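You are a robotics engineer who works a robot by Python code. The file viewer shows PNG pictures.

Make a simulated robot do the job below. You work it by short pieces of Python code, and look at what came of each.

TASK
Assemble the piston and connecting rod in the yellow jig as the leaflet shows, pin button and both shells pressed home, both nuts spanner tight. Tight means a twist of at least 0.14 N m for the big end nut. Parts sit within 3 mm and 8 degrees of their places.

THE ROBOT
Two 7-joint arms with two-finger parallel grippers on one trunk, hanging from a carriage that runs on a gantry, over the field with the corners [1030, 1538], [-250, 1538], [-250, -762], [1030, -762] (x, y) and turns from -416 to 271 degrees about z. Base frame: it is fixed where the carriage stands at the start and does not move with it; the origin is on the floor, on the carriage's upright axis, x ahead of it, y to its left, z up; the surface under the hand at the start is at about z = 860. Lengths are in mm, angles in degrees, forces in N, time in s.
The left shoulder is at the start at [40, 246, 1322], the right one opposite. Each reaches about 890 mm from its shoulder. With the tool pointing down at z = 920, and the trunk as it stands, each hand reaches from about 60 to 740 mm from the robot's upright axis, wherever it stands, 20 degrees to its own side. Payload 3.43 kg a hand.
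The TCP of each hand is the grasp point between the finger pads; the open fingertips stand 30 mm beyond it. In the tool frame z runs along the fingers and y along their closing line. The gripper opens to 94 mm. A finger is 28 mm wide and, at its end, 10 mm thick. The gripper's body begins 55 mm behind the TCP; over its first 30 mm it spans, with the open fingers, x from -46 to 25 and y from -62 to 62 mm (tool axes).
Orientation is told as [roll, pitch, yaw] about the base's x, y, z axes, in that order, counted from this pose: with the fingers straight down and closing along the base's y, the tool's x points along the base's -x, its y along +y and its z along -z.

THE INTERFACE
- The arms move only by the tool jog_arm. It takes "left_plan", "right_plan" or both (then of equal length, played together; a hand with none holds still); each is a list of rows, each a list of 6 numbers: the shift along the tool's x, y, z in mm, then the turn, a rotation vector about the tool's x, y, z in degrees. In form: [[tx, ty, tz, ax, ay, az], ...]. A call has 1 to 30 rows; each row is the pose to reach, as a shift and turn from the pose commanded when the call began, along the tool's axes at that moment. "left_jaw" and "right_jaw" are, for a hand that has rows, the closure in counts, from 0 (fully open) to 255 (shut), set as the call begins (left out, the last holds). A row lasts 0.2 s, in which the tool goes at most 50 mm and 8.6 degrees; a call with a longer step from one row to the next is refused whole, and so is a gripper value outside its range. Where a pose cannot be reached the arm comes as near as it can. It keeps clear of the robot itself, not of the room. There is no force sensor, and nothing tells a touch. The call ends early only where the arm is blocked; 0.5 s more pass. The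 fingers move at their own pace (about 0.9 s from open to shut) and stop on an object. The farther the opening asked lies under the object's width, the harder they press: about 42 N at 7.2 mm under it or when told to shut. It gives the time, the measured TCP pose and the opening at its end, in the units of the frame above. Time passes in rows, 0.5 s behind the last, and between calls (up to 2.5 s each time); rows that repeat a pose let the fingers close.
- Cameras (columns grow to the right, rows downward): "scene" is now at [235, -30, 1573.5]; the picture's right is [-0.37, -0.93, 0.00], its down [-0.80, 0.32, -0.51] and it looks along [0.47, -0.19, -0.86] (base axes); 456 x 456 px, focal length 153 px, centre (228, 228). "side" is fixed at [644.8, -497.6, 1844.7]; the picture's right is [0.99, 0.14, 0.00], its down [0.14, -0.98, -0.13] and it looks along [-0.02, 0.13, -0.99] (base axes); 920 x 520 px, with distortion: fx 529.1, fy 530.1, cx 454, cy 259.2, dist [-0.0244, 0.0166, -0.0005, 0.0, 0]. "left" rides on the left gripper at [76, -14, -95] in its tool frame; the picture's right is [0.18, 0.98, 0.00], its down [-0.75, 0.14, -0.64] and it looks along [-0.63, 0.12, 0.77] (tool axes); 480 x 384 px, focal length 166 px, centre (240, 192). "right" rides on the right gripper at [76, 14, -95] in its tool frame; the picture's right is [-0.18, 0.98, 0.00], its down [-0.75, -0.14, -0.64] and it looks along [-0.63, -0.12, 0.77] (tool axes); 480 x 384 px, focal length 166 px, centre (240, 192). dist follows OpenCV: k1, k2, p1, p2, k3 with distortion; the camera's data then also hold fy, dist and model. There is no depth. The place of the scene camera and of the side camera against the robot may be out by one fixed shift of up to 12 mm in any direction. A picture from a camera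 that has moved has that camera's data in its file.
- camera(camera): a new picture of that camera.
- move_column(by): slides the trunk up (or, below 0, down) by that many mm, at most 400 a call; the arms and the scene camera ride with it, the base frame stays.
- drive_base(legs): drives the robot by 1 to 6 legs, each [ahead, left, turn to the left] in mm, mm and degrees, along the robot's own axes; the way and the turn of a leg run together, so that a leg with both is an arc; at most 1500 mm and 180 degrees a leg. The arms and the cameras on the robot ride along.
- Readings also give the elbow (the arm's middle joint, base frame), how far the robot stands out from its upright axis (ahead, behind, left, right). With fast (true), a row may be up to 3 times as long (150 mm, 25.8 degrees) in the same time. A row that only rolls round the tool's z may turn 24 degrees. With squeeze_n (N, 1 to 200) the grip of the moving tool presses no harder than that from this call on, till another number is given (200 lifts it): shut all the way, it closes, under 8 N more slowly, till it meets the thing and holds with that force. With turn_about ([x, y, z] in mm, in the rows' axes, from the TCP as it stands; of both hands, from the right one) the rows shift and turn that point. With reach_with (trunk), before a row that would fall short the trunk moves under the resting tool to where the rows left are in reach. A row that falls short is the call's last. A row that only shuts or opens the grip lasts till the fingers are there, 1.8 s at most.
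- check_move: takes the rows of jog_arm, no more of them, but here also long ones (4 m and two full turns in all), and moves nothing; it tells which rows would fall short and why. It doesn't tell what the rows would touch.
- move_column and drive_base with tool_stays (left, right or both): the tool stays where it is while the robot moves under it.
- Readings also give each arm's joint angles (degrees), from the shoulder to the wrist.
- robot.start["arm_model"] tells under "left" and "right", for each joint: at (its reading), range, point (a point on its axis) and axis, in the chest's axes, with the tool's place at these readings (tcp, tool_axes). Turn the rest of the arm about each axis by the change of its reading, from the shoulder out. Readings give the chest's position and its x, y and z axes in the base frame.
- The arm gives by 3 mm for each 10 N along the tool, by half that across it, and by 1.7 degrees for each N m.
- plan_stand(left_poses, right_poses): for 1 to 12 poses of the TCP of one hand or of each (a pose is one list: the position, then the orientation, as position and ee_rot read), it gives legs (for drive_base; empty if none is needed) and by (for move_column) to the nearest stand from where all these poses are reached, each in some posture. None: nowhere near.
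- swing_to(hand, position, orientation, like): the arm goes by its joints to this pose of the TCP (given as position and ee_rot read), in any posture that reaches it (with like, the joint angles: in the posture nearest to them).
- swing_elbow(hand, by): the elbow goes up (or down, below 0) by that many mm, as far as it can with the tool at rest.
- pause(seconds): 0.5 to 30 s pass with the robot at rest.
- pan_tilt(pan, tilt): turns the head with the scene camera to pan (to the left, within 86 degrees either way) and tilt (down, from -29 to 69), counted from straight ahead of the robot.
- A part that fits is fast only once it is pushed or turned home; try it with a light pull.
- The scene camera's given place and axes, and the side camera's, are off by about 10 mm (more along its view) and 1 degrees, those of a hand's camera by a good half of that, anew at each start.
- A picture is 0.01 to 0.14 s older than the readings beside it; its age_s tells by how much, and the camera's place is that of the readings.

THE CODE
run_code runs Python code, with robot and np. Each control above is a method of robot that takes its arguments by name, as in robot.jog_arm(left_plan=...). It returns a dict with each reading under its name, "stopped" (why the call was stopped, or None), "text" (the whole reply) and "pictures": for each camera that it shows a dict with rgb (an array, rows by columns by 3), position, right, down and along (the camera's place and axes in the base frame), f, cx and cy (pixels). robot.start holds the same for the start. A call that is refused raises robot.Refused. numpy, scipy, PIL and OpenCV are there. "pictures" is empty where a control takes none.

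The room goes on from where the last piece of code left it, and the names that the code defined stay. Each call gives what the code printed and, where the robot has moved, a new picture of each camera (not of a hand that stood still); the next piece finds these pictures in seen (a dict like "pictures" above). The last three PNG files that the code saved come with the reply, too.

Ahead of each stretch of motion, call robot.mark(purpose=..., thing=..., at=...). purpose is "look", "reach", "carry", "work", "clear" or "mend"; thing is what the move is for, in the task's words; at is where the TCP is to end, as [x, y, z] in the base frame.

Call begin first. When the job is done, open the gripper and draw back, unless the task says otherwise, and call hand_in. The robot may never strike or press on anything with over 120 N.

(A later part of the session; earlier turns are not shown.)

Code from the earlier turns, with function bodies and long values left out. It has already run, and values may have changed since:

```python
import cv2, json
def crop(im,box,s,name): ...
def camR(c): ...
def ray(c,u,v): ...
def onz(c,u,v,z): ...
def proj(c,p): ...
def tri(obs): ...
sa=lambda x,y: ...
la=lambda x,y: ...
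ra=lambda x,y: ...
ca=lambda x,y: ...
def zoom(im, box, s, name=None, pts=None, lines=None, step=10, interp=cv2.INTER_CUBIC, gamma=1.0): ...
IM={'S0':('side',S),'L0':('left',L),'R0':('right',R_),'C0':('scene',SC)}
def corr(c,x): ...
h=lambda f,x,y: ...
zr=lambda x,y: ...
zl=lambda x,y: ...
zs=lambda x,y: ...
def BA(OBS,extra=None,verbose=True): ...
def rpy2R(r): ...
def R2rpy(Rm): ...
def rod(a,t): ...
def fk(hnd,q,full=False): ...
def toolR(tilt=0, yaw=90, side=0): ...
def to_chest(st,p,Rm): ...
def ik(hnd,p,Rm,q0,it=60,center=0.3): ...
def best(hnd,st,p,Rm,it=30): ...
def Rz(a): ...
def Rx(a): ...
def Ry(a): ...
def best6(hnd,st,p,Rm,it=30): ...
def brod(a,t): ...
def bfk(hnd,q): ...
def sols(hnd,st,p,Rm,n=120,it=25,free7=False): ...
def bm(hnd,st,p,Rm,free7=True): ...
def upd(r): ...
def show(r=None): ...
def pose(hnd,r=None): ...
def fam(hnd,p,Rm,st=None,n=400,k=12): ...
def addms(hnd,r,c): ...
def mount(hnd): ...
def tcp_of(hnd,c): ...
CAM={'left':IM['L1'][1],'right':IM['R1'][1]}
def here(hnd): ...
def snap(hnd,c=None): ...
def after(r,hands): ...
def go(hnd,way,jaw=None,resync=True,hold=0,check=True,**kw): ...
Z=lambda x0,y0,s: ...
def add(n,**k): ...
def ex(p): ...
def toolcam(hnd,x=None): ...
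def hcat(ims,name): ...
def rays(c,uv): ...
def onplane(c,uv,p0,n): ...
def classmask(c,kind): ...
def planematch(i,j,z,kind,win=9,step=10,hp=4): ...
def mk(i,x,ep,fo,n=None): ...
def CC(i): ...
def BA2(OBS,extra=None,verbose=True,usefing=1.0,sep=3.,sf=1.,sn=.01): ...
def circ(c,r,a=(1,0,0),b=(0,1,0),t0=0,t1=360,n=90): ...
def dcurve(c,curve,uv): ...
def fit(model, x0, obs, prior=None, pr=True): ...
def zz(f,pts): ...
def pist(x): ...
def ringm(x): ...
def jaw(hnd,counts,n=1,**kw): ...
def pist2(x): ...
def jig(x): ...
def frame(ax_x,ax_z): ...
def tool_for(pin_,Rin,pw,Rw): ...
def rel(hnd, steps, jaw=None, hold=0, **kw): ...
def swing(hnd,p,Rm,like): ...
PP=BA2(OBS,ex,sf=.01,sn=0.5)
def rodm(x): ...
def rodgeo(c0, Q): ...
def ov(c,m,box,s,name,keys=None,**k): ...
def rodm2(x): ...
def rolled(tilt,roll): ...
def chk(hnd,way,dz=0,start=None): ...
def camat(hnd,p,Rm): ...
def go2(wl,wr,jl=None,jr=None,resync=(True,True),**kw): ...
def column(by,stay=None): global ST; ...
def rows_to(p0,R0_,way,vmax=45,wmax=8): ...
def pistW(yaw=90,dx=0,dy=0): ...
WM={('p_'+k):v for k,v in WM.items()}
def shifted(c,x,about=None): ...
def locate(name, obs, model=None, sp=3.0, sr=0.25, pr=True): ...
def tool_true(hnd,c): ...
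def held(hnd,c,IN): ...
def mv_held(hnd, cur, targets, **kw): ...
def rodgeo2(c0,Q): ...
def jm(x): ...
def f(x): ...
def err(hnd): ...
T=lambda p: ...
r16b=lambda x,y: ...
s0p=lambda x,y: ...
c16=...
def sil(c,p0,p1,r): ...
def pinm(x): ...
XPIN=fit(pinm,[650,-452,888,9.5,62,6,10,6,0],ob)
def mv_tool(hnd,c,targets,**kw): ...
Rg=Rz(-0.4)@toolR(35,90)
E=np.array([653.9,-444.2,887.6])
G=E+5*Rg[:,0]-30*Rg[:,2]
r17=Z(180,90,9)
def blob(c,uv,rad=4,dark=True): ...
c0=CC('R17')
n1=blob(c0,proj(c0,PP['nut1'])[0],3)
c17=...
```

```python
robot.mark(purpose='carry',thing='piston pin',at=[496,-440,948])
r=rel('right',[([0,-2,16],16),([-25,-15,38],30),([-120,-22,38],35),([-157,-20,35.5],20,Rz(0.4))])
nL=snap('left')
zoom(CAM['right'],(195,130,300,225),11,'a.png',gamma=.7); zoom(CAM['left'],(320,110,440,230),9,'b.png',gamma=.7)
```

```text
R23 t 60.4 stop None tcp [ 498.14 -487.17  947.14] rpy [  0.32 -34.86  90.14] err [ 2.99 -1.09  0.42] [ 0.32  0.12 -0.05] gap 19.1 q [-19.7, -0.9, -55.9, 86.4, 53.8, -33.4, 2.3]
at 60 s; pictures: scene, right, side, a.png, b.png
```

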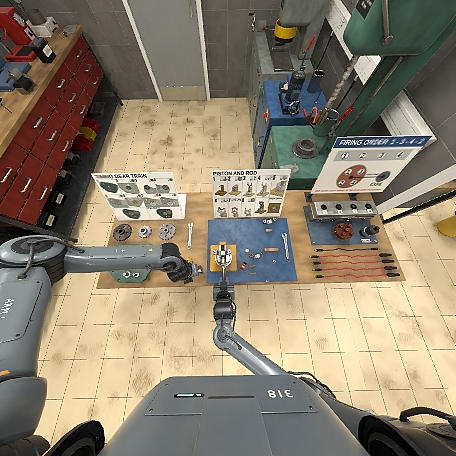

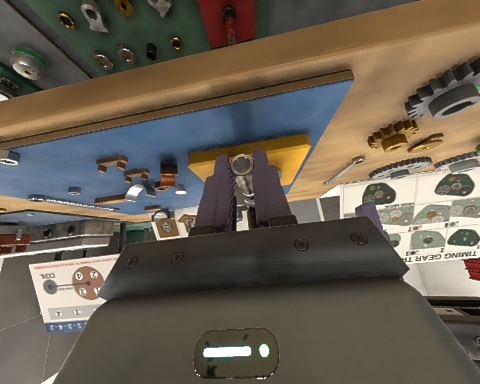

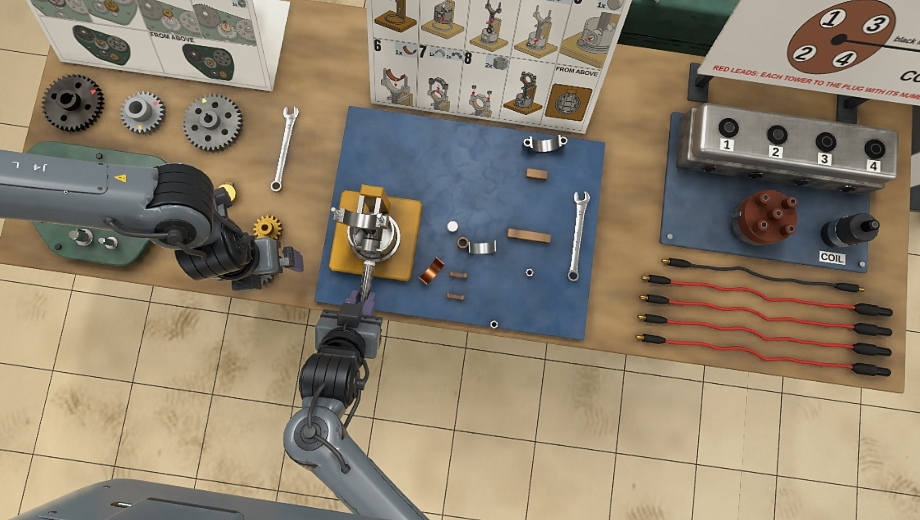

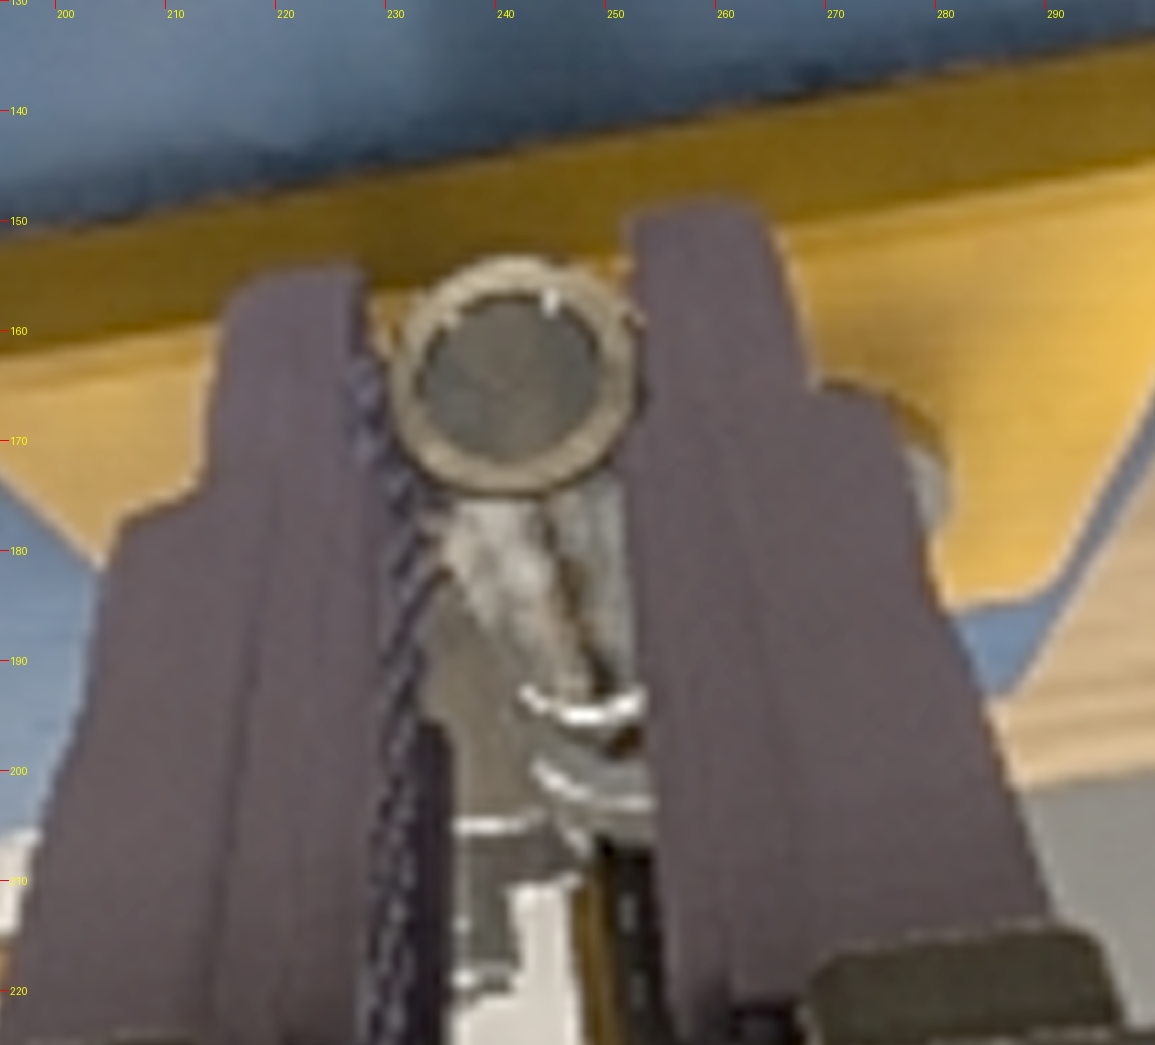

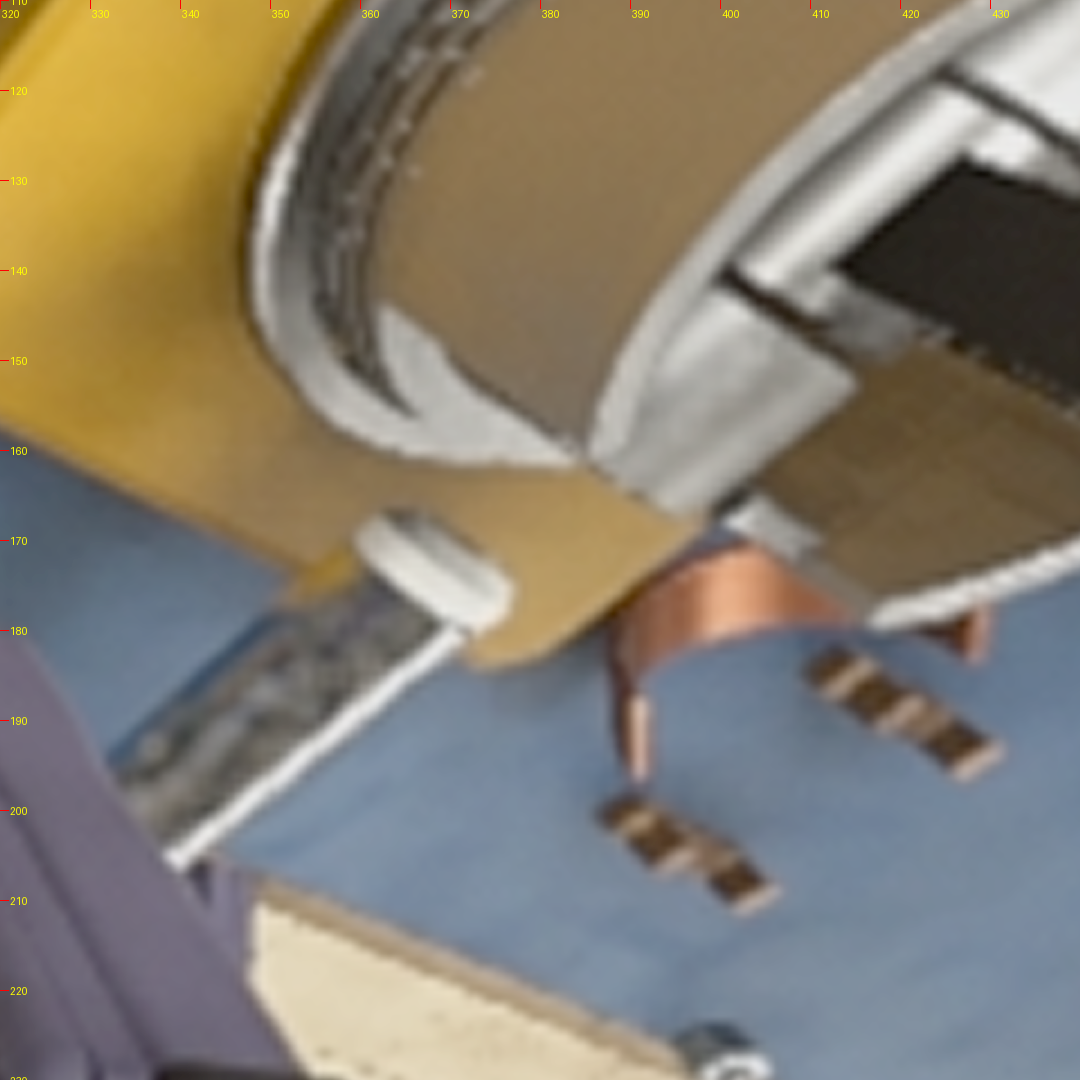

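```python
zoom(IM['R23'][1],(0,135,215,215),7,'a.png',gamma=.8)
zoom(IM['R23'][1],(228,180,262,226),24,'b.png',gamma=.8)
hcat([zoom(IM['R23'][1],(275,60,365,195),7),zoom(IM['L21'][1],(345,150,405,200),14,gamma=1.2)],'c.png')
```

```text
at 60 s; pictures: a.png, b.png, c.png
```

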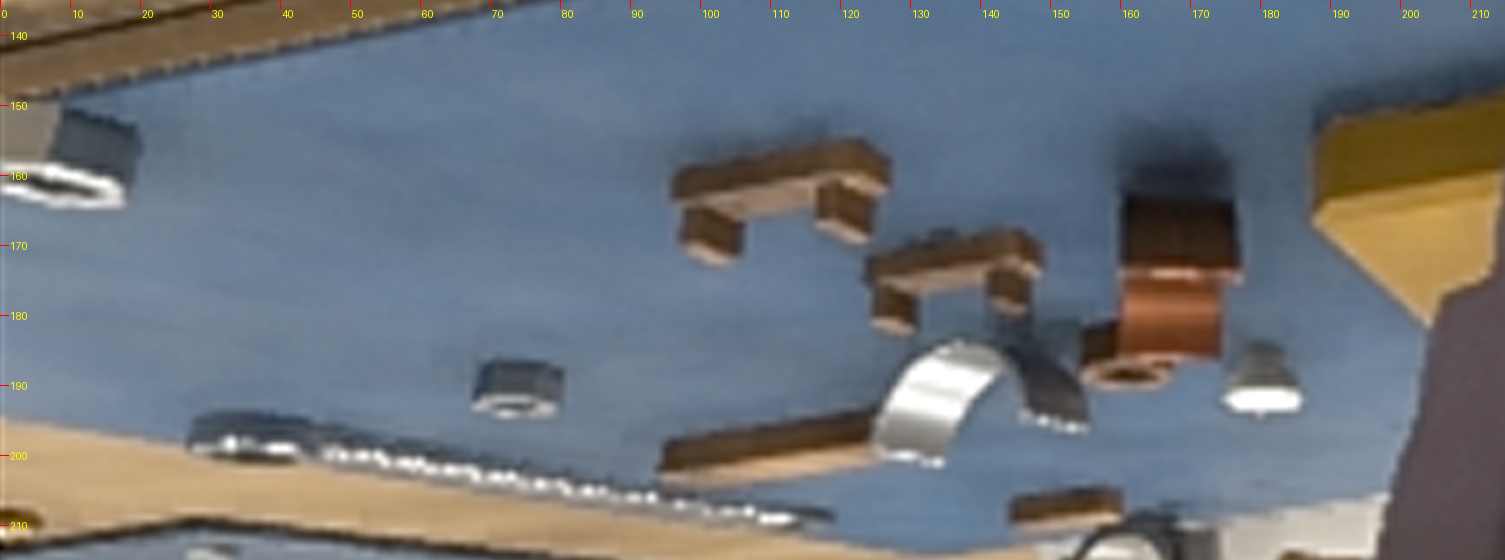

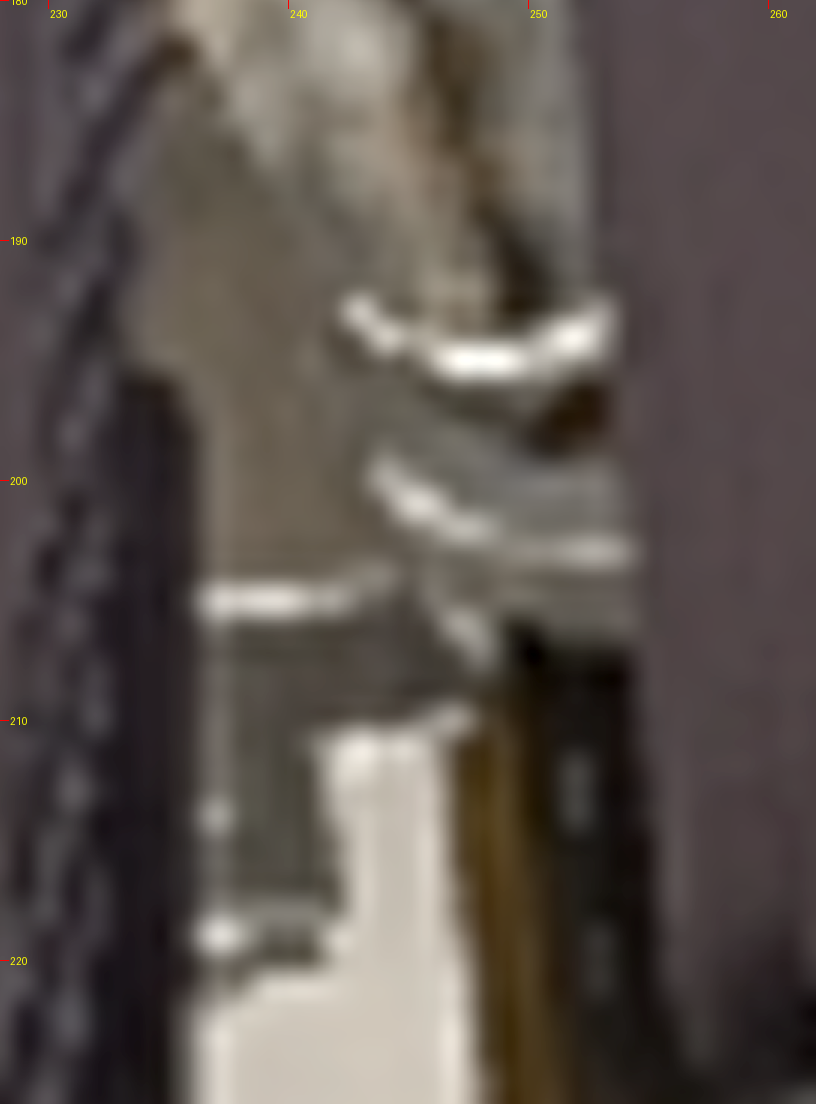

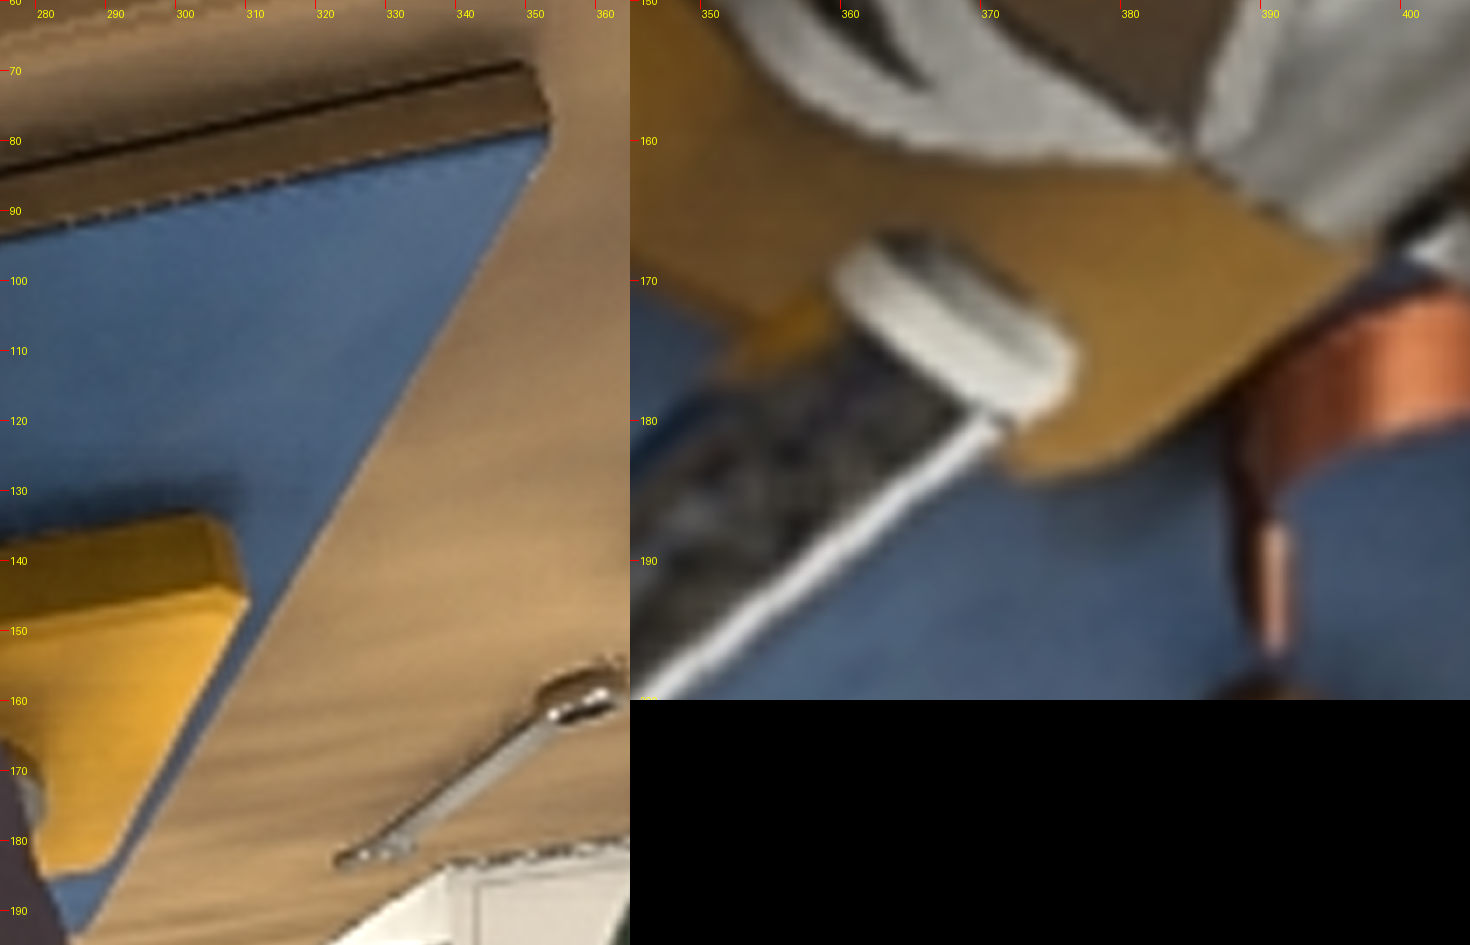

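```python
r23a=Z(0,135,7); r23b=Z(228,180,24); r23c=Z(275,60,7); r23=Z(195,130,11); l21=Z(320,110,9); l21b=lambda x,y:(345+(x-630)/14,150+y/14)
c23=locate('R23',[('nut1',[r23a(52,185)]),('nut2',[r23a(516,404)]),('ring',[r23a(1125,373)]),('button',[r23a(1263,399)]),('matFL',[r23c(553,130)]),('matBL',[r23c(82,935)]),('p_ringo',[r23c(45,800)]),('p_fo',zz(r23b,[(378,470),(420,503),(470,528),(590,552)])),('p_e3',[r23b(215,938)])],sr=1,sp=8)
c21=locate('L21',[('p_rim',zz(l21,[(593,410),(660,275),(800,120),(930,20)])),('p_e2',[l21(586,457)]),('p_e3',[l21(872,630)]),('p_fi',zz(l21,[(730,285),(800,335),(858,380)])),('p_fo',zz(l21,[(620,485),(670,515)])),('p_ringo',zz(l21,[(252,260),(275,365),(340,430),(420,462)])),('nut1',[(402.5,229)])],sr=.5)
def pin3(p,a,cams,r=9.5,Lp=65.5,hb=6,rb=9.6):
    Q=frame([1,0,0],a); b,u=Q[:,0],Q[:,1]; a=Q[:,2]
    m=dict(rear=circ(p,r,b,u),bore=circ(p,6.5,b,u),b0=circ(p+a*Lp,rb,b,u),bm=circ(p+a*(Lp+hb-2),rb,b,u),b1=circ(p+a*(Lp+hb),rb-2,b,u))
    for n,c in cams.items():
        s=sil(c,p,p+a*Lp,r); m['s'+n]=np.r_[s[0],s[1][::-1]]
    return m
pm=lambda x:pin3(x[:3],[x[3]/57.3,1,x[4]/57.3],dict(R=c23,L=c21),x[5],x[6],x[7],x[8])
ob=[(c23,'rear',zz(r23,[(388,380),(420,295),(510,255),(600,280),(638,360),(600,455),(510,496),(425,465)])),(c23,'bm',zz(r23b,[(350,325),(400,360),(480,380),(570,360)])),
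(c21,'b0',zz(l21b,[(835,282),(900,350),(980,408),(1020,425)])),(c21,'bm',zz(l21b,[(1076,370)])),(c21,'b1',zz(l21b,[(915,232),(1000,288),(1060,335)])),(c21,'sL',zz(l21,[(185,868),(330,750),(465,642),(130,735),(270,615)]))]
x=fit(pm,[496,-477,922.5,0,0,9.5,65.5,6,9.6],ob,prior=lambda x:[x[3]/.7,x[4]/.7,(x[5]-9.5)/.2,(x[6]-65.5)/.7,(x[7]-6)/.7,(x[8]-9.6)/.3]); XP23=x
a=np.array([x[3]/57.3,1,x[4]/57.3]); print('tip',x[:3]+a*(x[6]+x[7]-2))
m=dict(WM,**pm(x)); ov(c23,m,(215,145,275,226),12,'a.png',keys=['rear','bm','p_fo','sR'],gamma=.8); ov(c21,m,(320,110,440,230),9,'b.png',keys=['b0','b1','sL','p_fo','p_fi','p_rim'],gamma=.7)
```

```text
R23 shift [ 0.52 -0.04 -1.89  0.03 -0.1  -0.22] sd [0.72 0.44 0.57 0.15 0.1  0.13] rms [0.12, 0.33, 0.31, 0.03, 0.22, 0.73, 0.13, 0.13, 3.66]
L21 shift [ 2.99 -1.18 -2.47  0.45 -0.09 -0.02] sd [1.26 0.94 1.26 0.37 0.18 0.15] rms [0.29, 0.26, 0.06, 0.59, 0.39, 0.78, 0.17]
x [ 498.29 -478.16  921.97    0.57    0.24    9.38   65.56    6.55    9.73] sd [0.18 0.63 0.31 0.35 0.38 0.11 0.6  0.33 0.24] rms [0.18, 0.09, 0.21, 0.11, 0.46, 0.2]
tip [ 498.99 -408.06  922.27]
at 60 s; pictures: a.png, b.png
```

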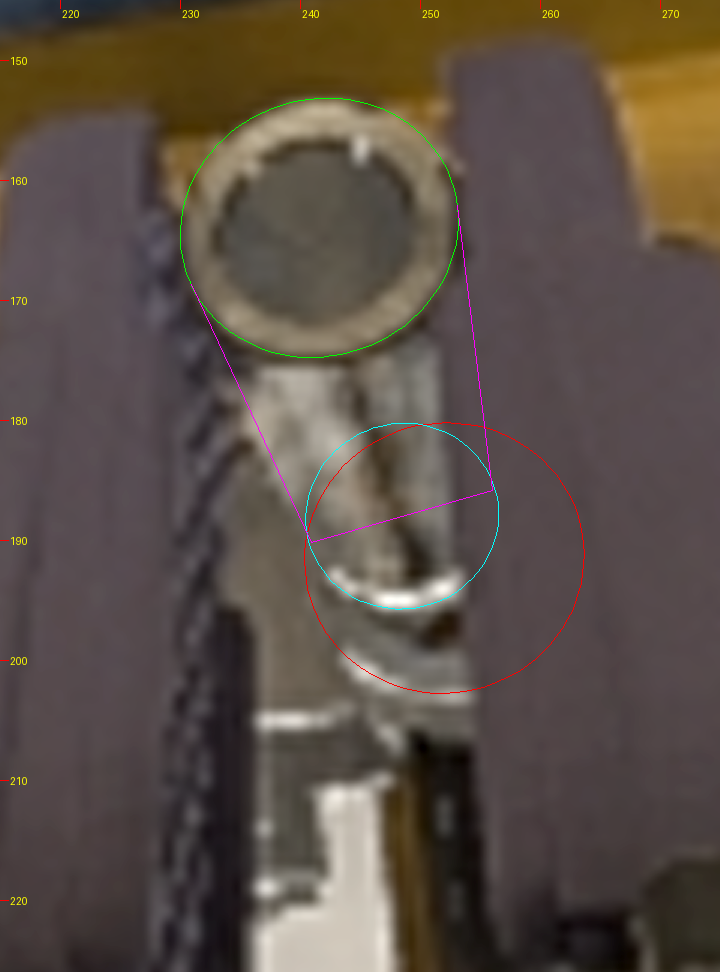

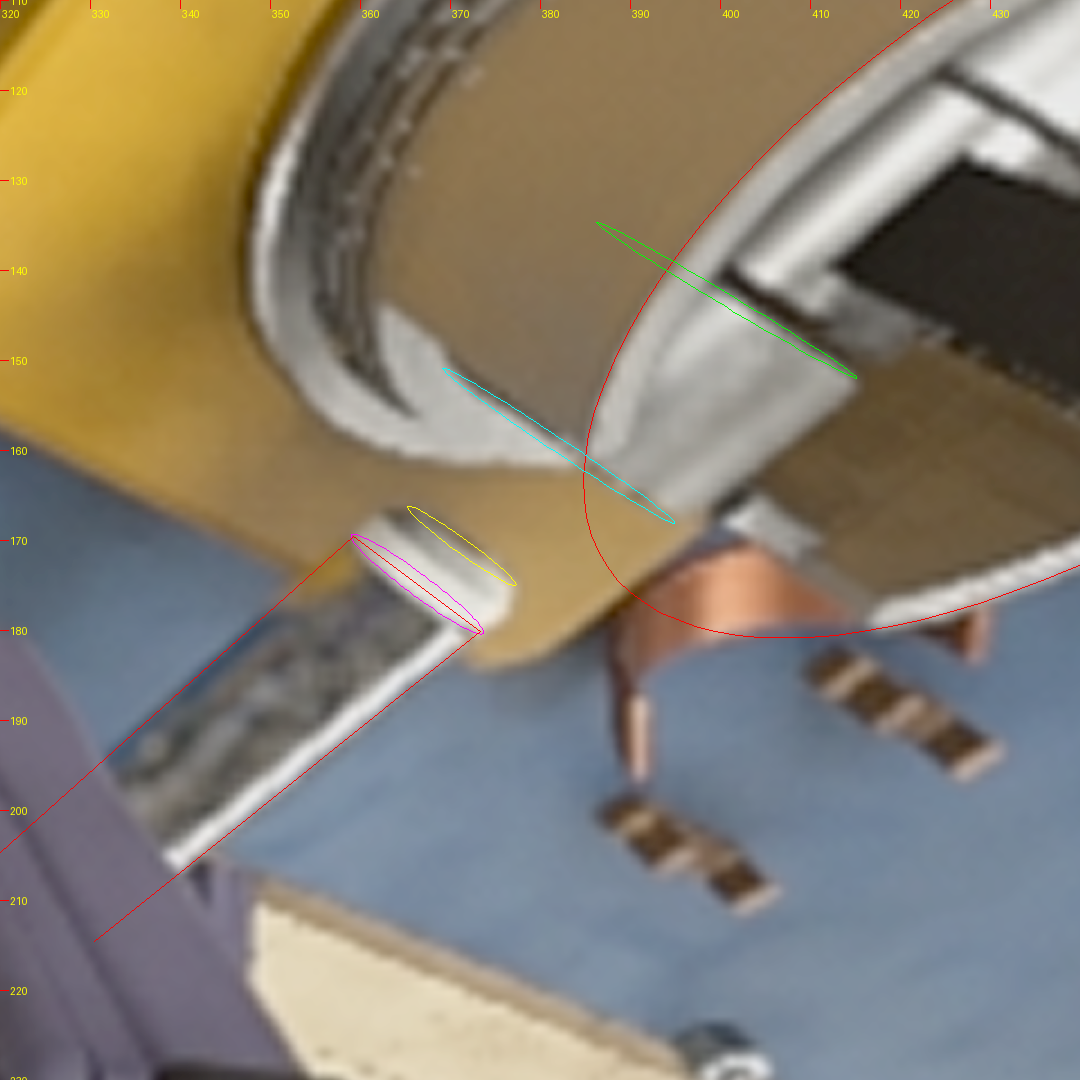

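```python
robot.mark(purpose='work',thing='piston pin',at=[496,-430,948])
r=rel('right',[([-3,8,0.3],8),([-3,13,0.3],5),([-3,22,0.3],3)])
nL=snap('left')
hcat([zoom(CAM['right'],(215,145,275,226),10,gamma=.7), zoom(CAM['left'],(330,110,440,215),8,gamma=.7)],'a.png')
```

```text
R24 t 61.9 stop None tcp [ 493.38 -464.07  946.92] rpy [  0.3  -34.8   89.86] err [ 1.22  0.01 -0.1 ] [ 0.26  0.1  -0.33] gap 19.1 q [-17.4, -2.4, -54.4, 85.0, 52.6, -34.8, 2.1]
at 62 s; pictures: scene, right, side, a.png
```

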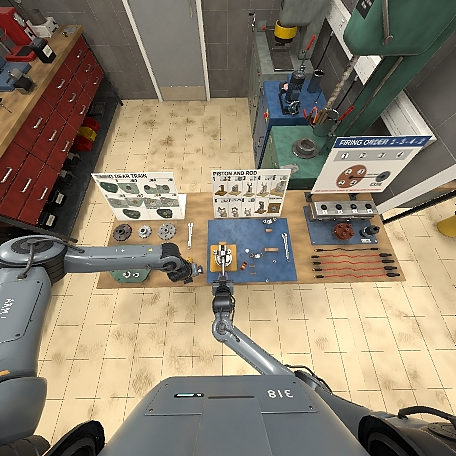

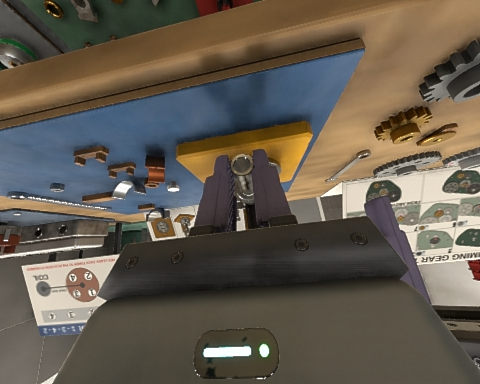

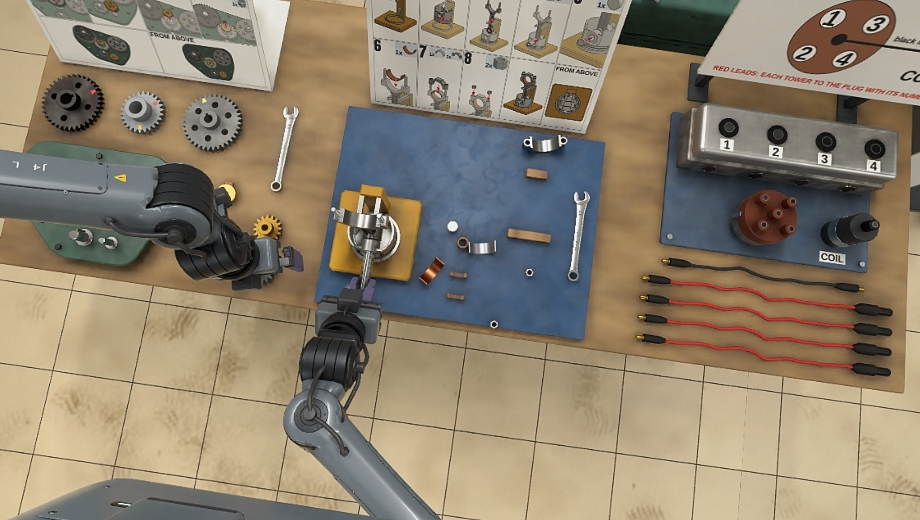

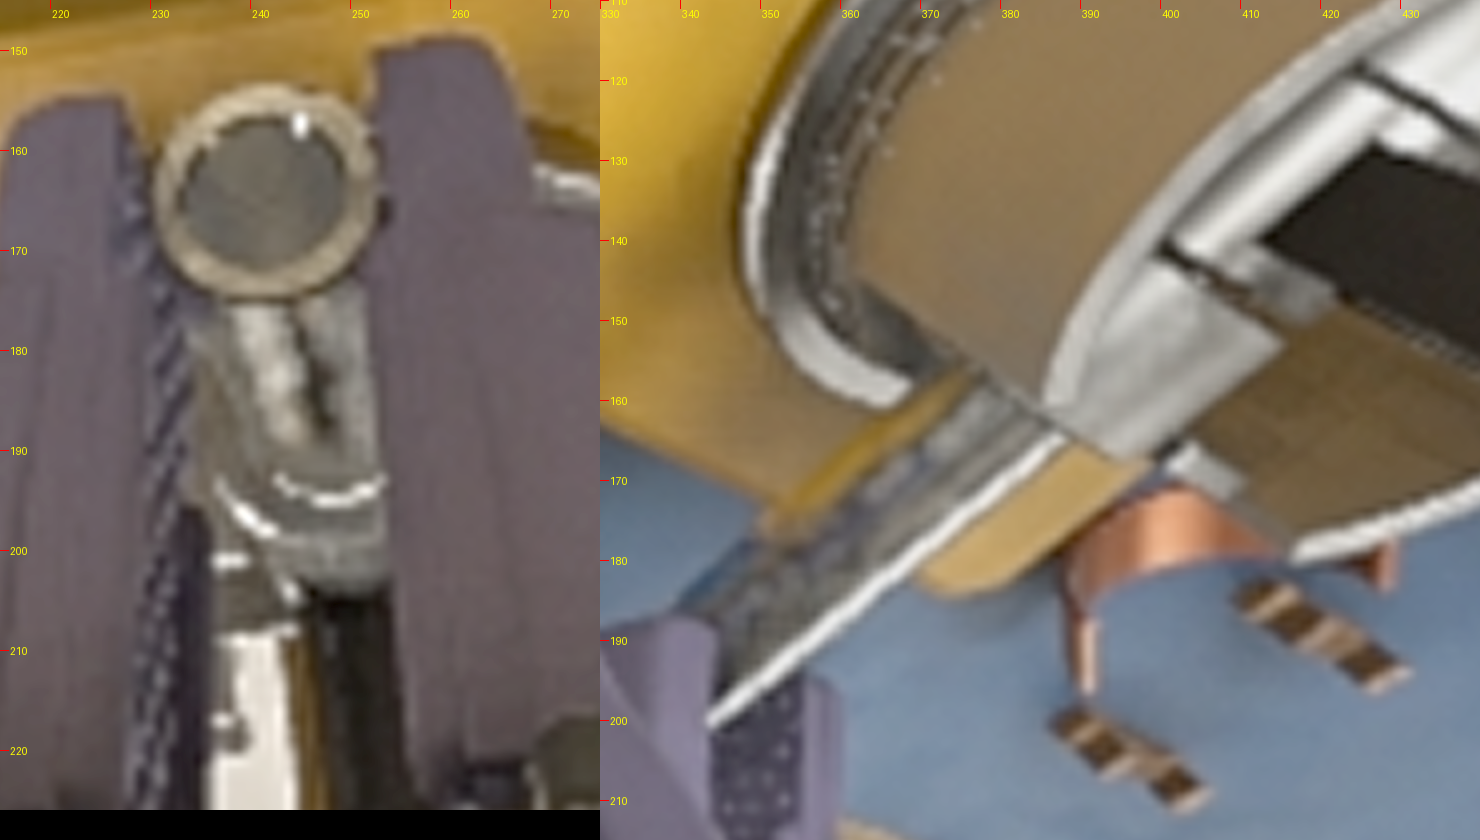

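```python
r=rel('right',[([0.1,21,0],4.2)])
nL=snap('left'); a1=zoom(CAM['left'],(345,110,450,215),7,gamma=.7)
if err('right')[1]>-2.5:
    r=rel('right',[([0.2,22,0],4.4)]); nL=snap('left')
hcat([a1,zoom(CAM['left'],(345,110,450,215),7,gamma=.7)],'a.png'); zoom(CAM['right'],(215,145,275,226),8,'b.png',gamma=.7)
```

```text
R25 t 63.4 stop None tcp [ 494.58 -445.6   947.03] rpy [  0.32 -34.39  89.86] err [ 2.32 -2.52  0.01] [-0.15  0.11 -0.33] gap 19.1 q [-15.0, -2.8, -53.6, 83.8, 51.4, -36.9, 2.7]
at 63 s; pictures: scene, right, side, a.png, b.png
```

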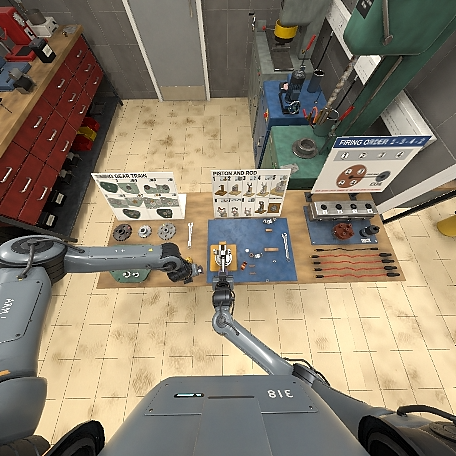

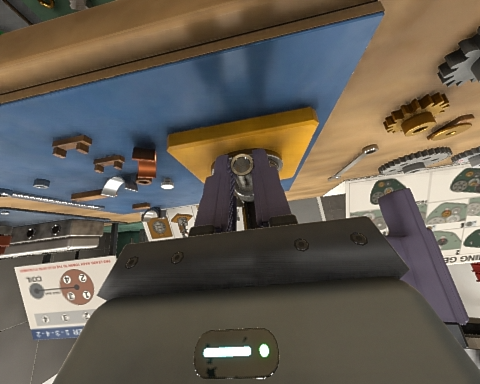

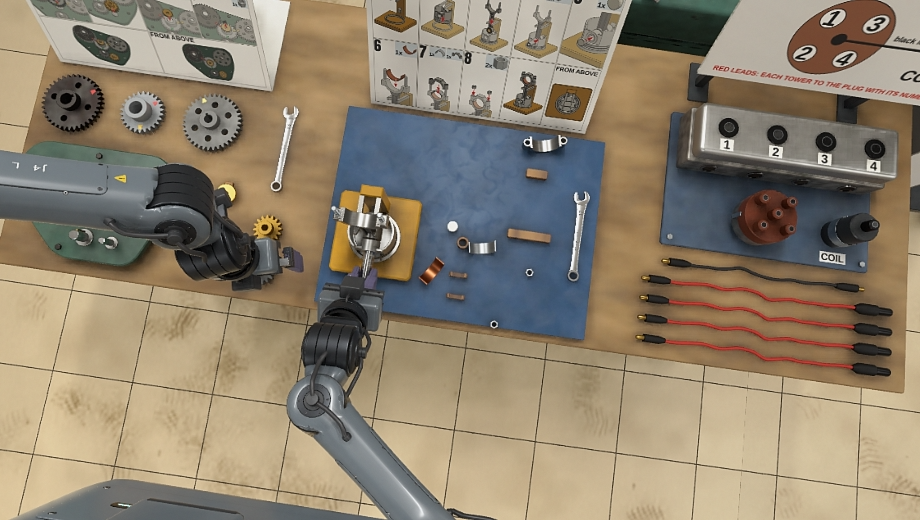

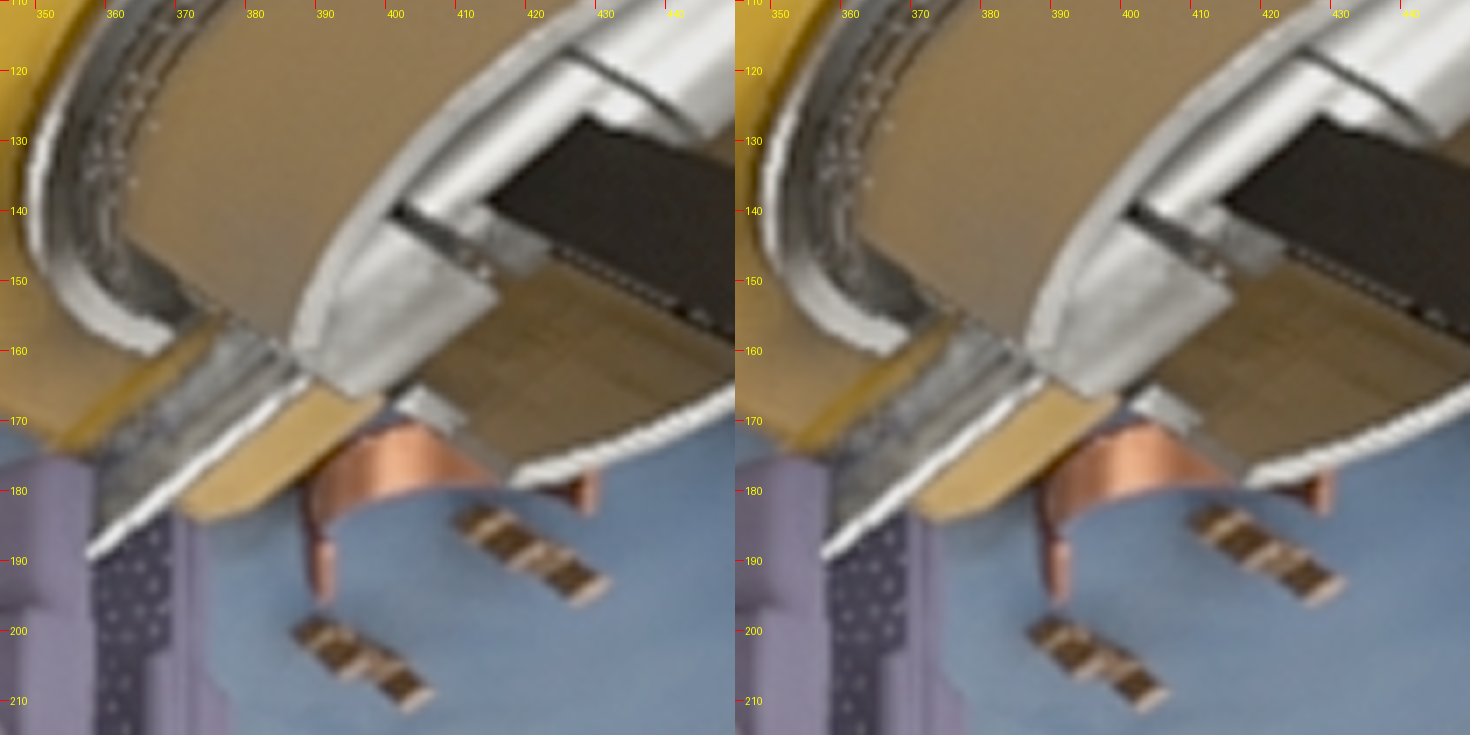

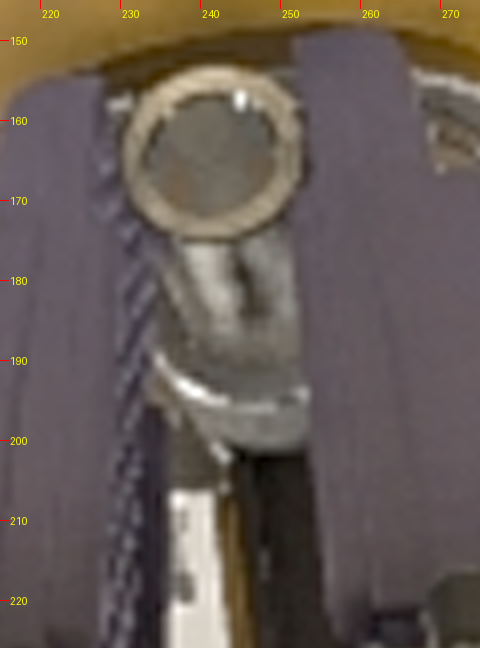

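```python
hcat([zoom(IM['L22'][1],(390,105,455,165),11,gamma=.7),zoom(IM['L23'][1],(390,105,455,165),11,gamma=.7)],'a.png')
sS=snap('side'); hcat([zoom(IM['S0'][1],(325,185,425,300),7),zoom(IM[sS][1],(325,185,425,300),7)],'b.png')
```

```text
at 63 s; pictures: a.png, b.png
```

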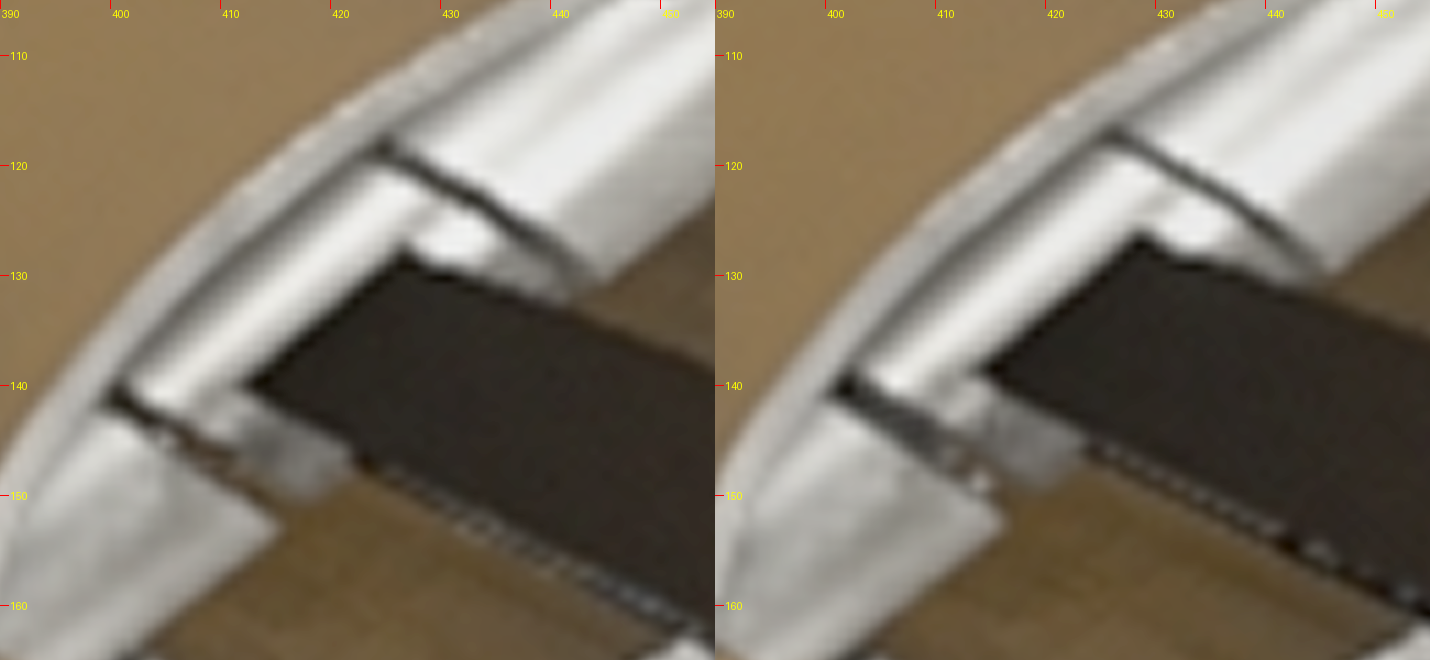

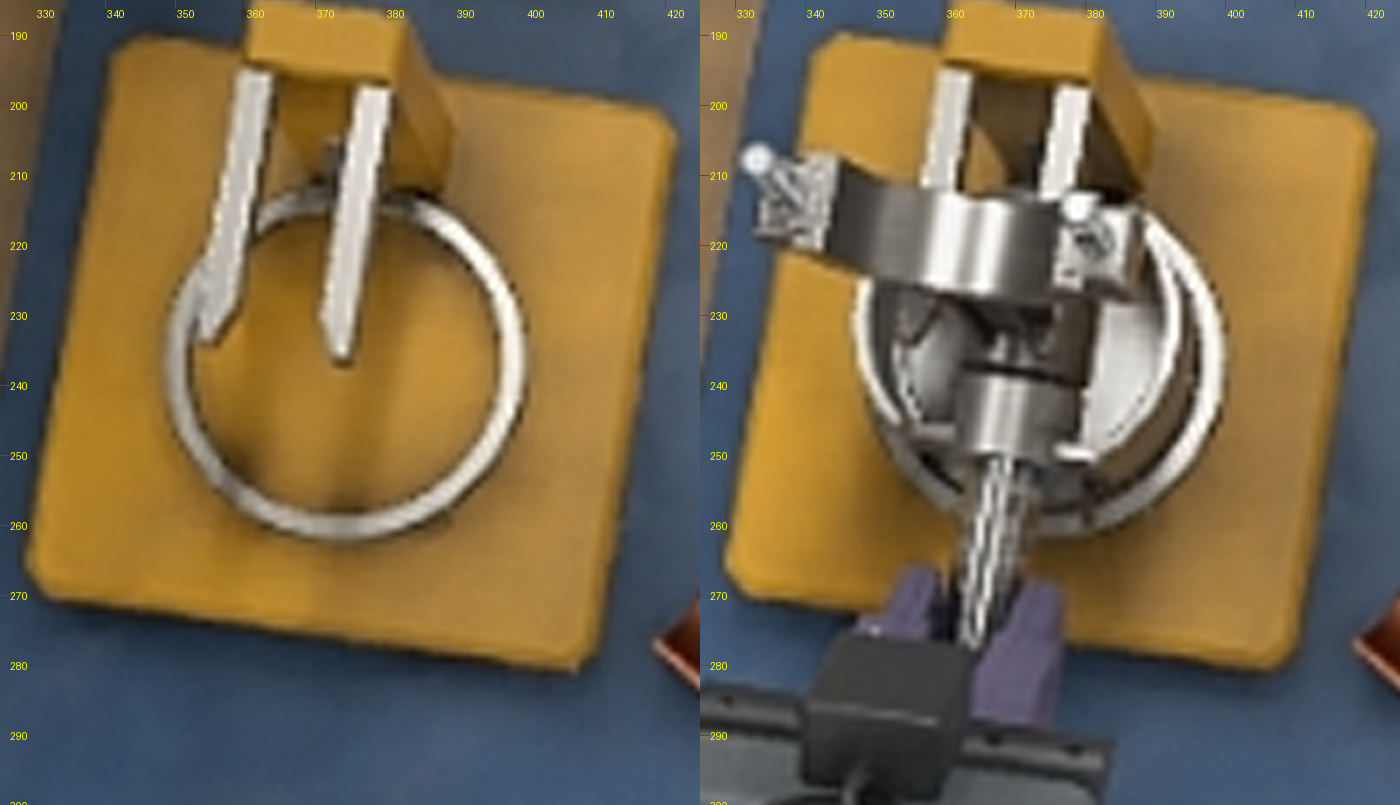

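```python
r=rel('right',[([0,0.5,-1.5],3),([-1.3,1,0],3),([0,1.5,1.5],3),([1.3,2,0],3),([0,2.5,0],3)])
nL=snap('left')
hcat([zoom(IM['L23'][1],(345,105,455,200),6,gamma=.7),zoom(CAM['left'],(345,105,455,200),6,gamma=.7)],'a.png')
```

```text
R26 t 64.6 stop None tcp [ 494.04 -445.18  947.15] rpy [  0.22 -34.43  89.87] err [ 1.79 -4.6   0.13] [-0.11  0.03 -0.37] gap 19.1 q [-14.9, -3.0, -53.6, 83.6, 51.5, -36.8, 2.7]
at 65 s; pictures: scene, side, a.png
```

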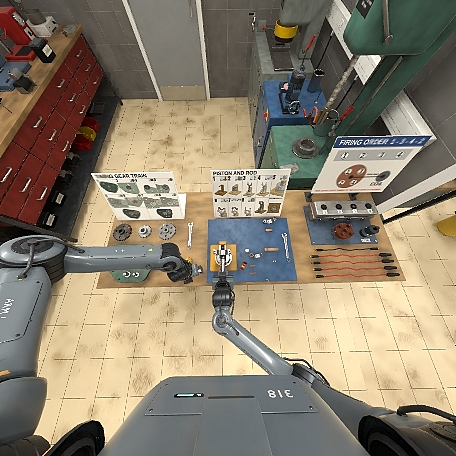

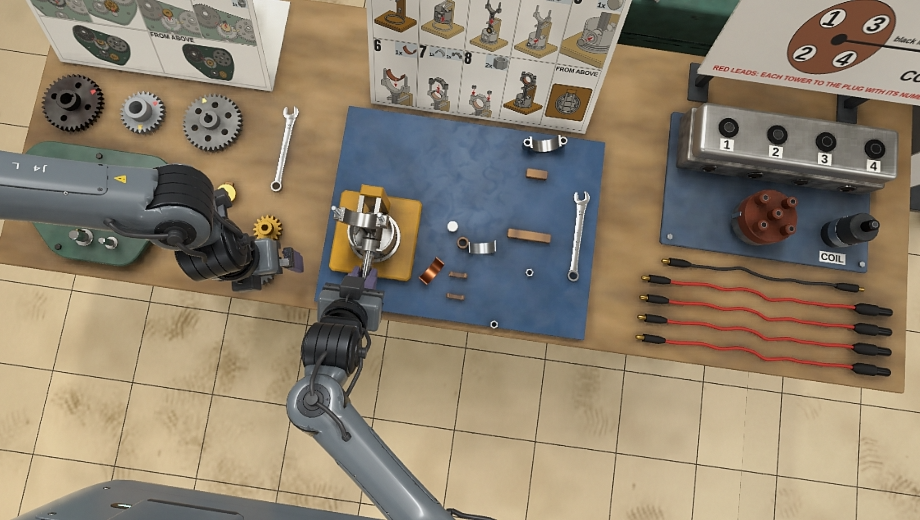

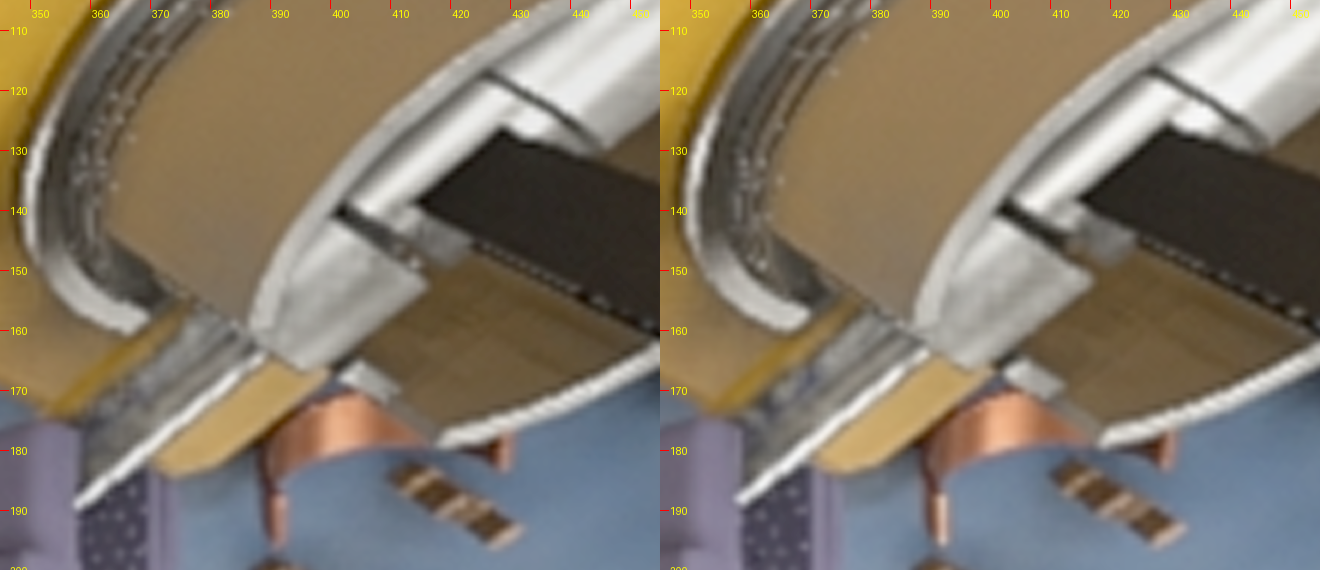

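```python
sS=snap('side'); Sc=CC(sS)
for uv in[(333.3,207.6),(378.9,214.7)]:
    b_=blob(Sc,uv,2.5,dark=False); print(b_,onz(Sc,*b_,1092))
print(onz(Sc,*zs(234,866),1004.5),onz(Sc,*zs(385,887),1004.5))
ims=[]
for n in('R16','R17','R22'):
    c=CC(n); u,v=proj(c,[496,-391,922.5])[0]; ims.append(zoom(c,(u-22,v-20,u+22,v+24),11,gamma=.6))
hcat(ims,'a.png')
```

```text
[333.09 207.61] [ 461.49 -353.53 1092.  ]
[378.78 214.31] [ 528.17 -353.71 1092.  ]
[ 479.45 -373.6  1004.5 ] [ 514.35 -373.42 1004.5 ]
at 65 s; pictures: a.png
```

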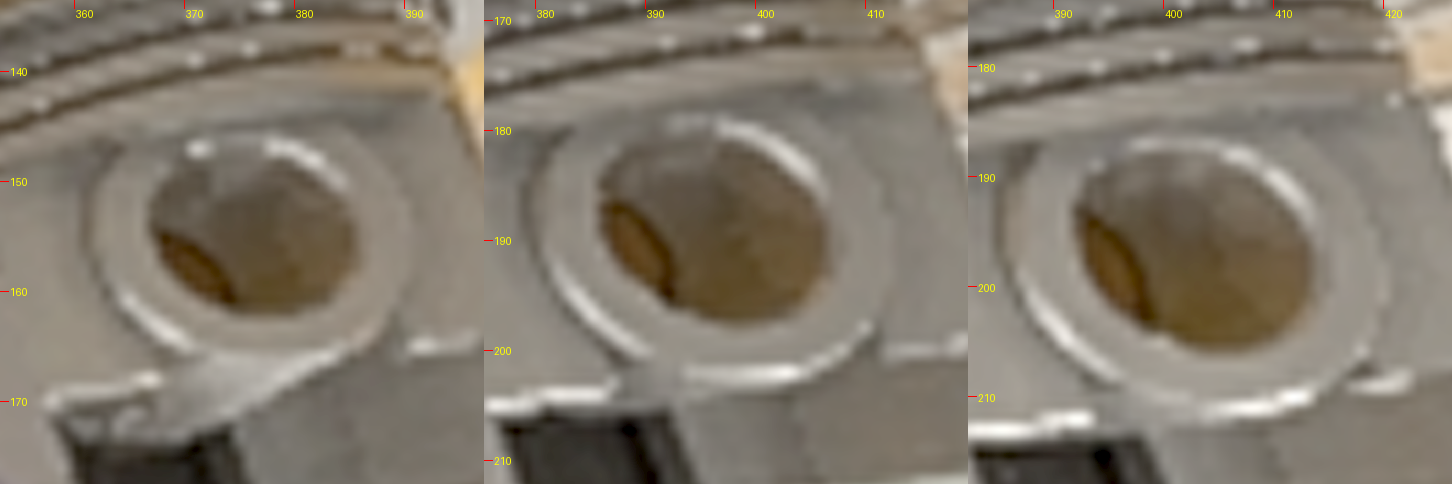

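```python
r=rel('right',[([0,-4,0],4),([2.2,-4,1.5],2),([2.2,-4,1.5],2),([2.2,1,1.5],1.7)])
nL=snap('left')
hcat([zoom(IM['L24'][1],(345,105,455,200),6,gamma=.7),zoom(CAM['left'],(345,105,455,200),6,gamma=.7)],'a.png')
```

```text
R27 t 66.2 stop None tcp [ 495.6  -444.6   948.45] rpy [  0.47 -34.03  90.22] err [ 1.15 -5.03 -0.07] [-0.51  0.24  0.12] gap 19.1 q [-15.0, -2.6, -53.2, 84.5, 50.9, -37.7, 2.3]
at 66 s; pictures: scene, side, a.png
```

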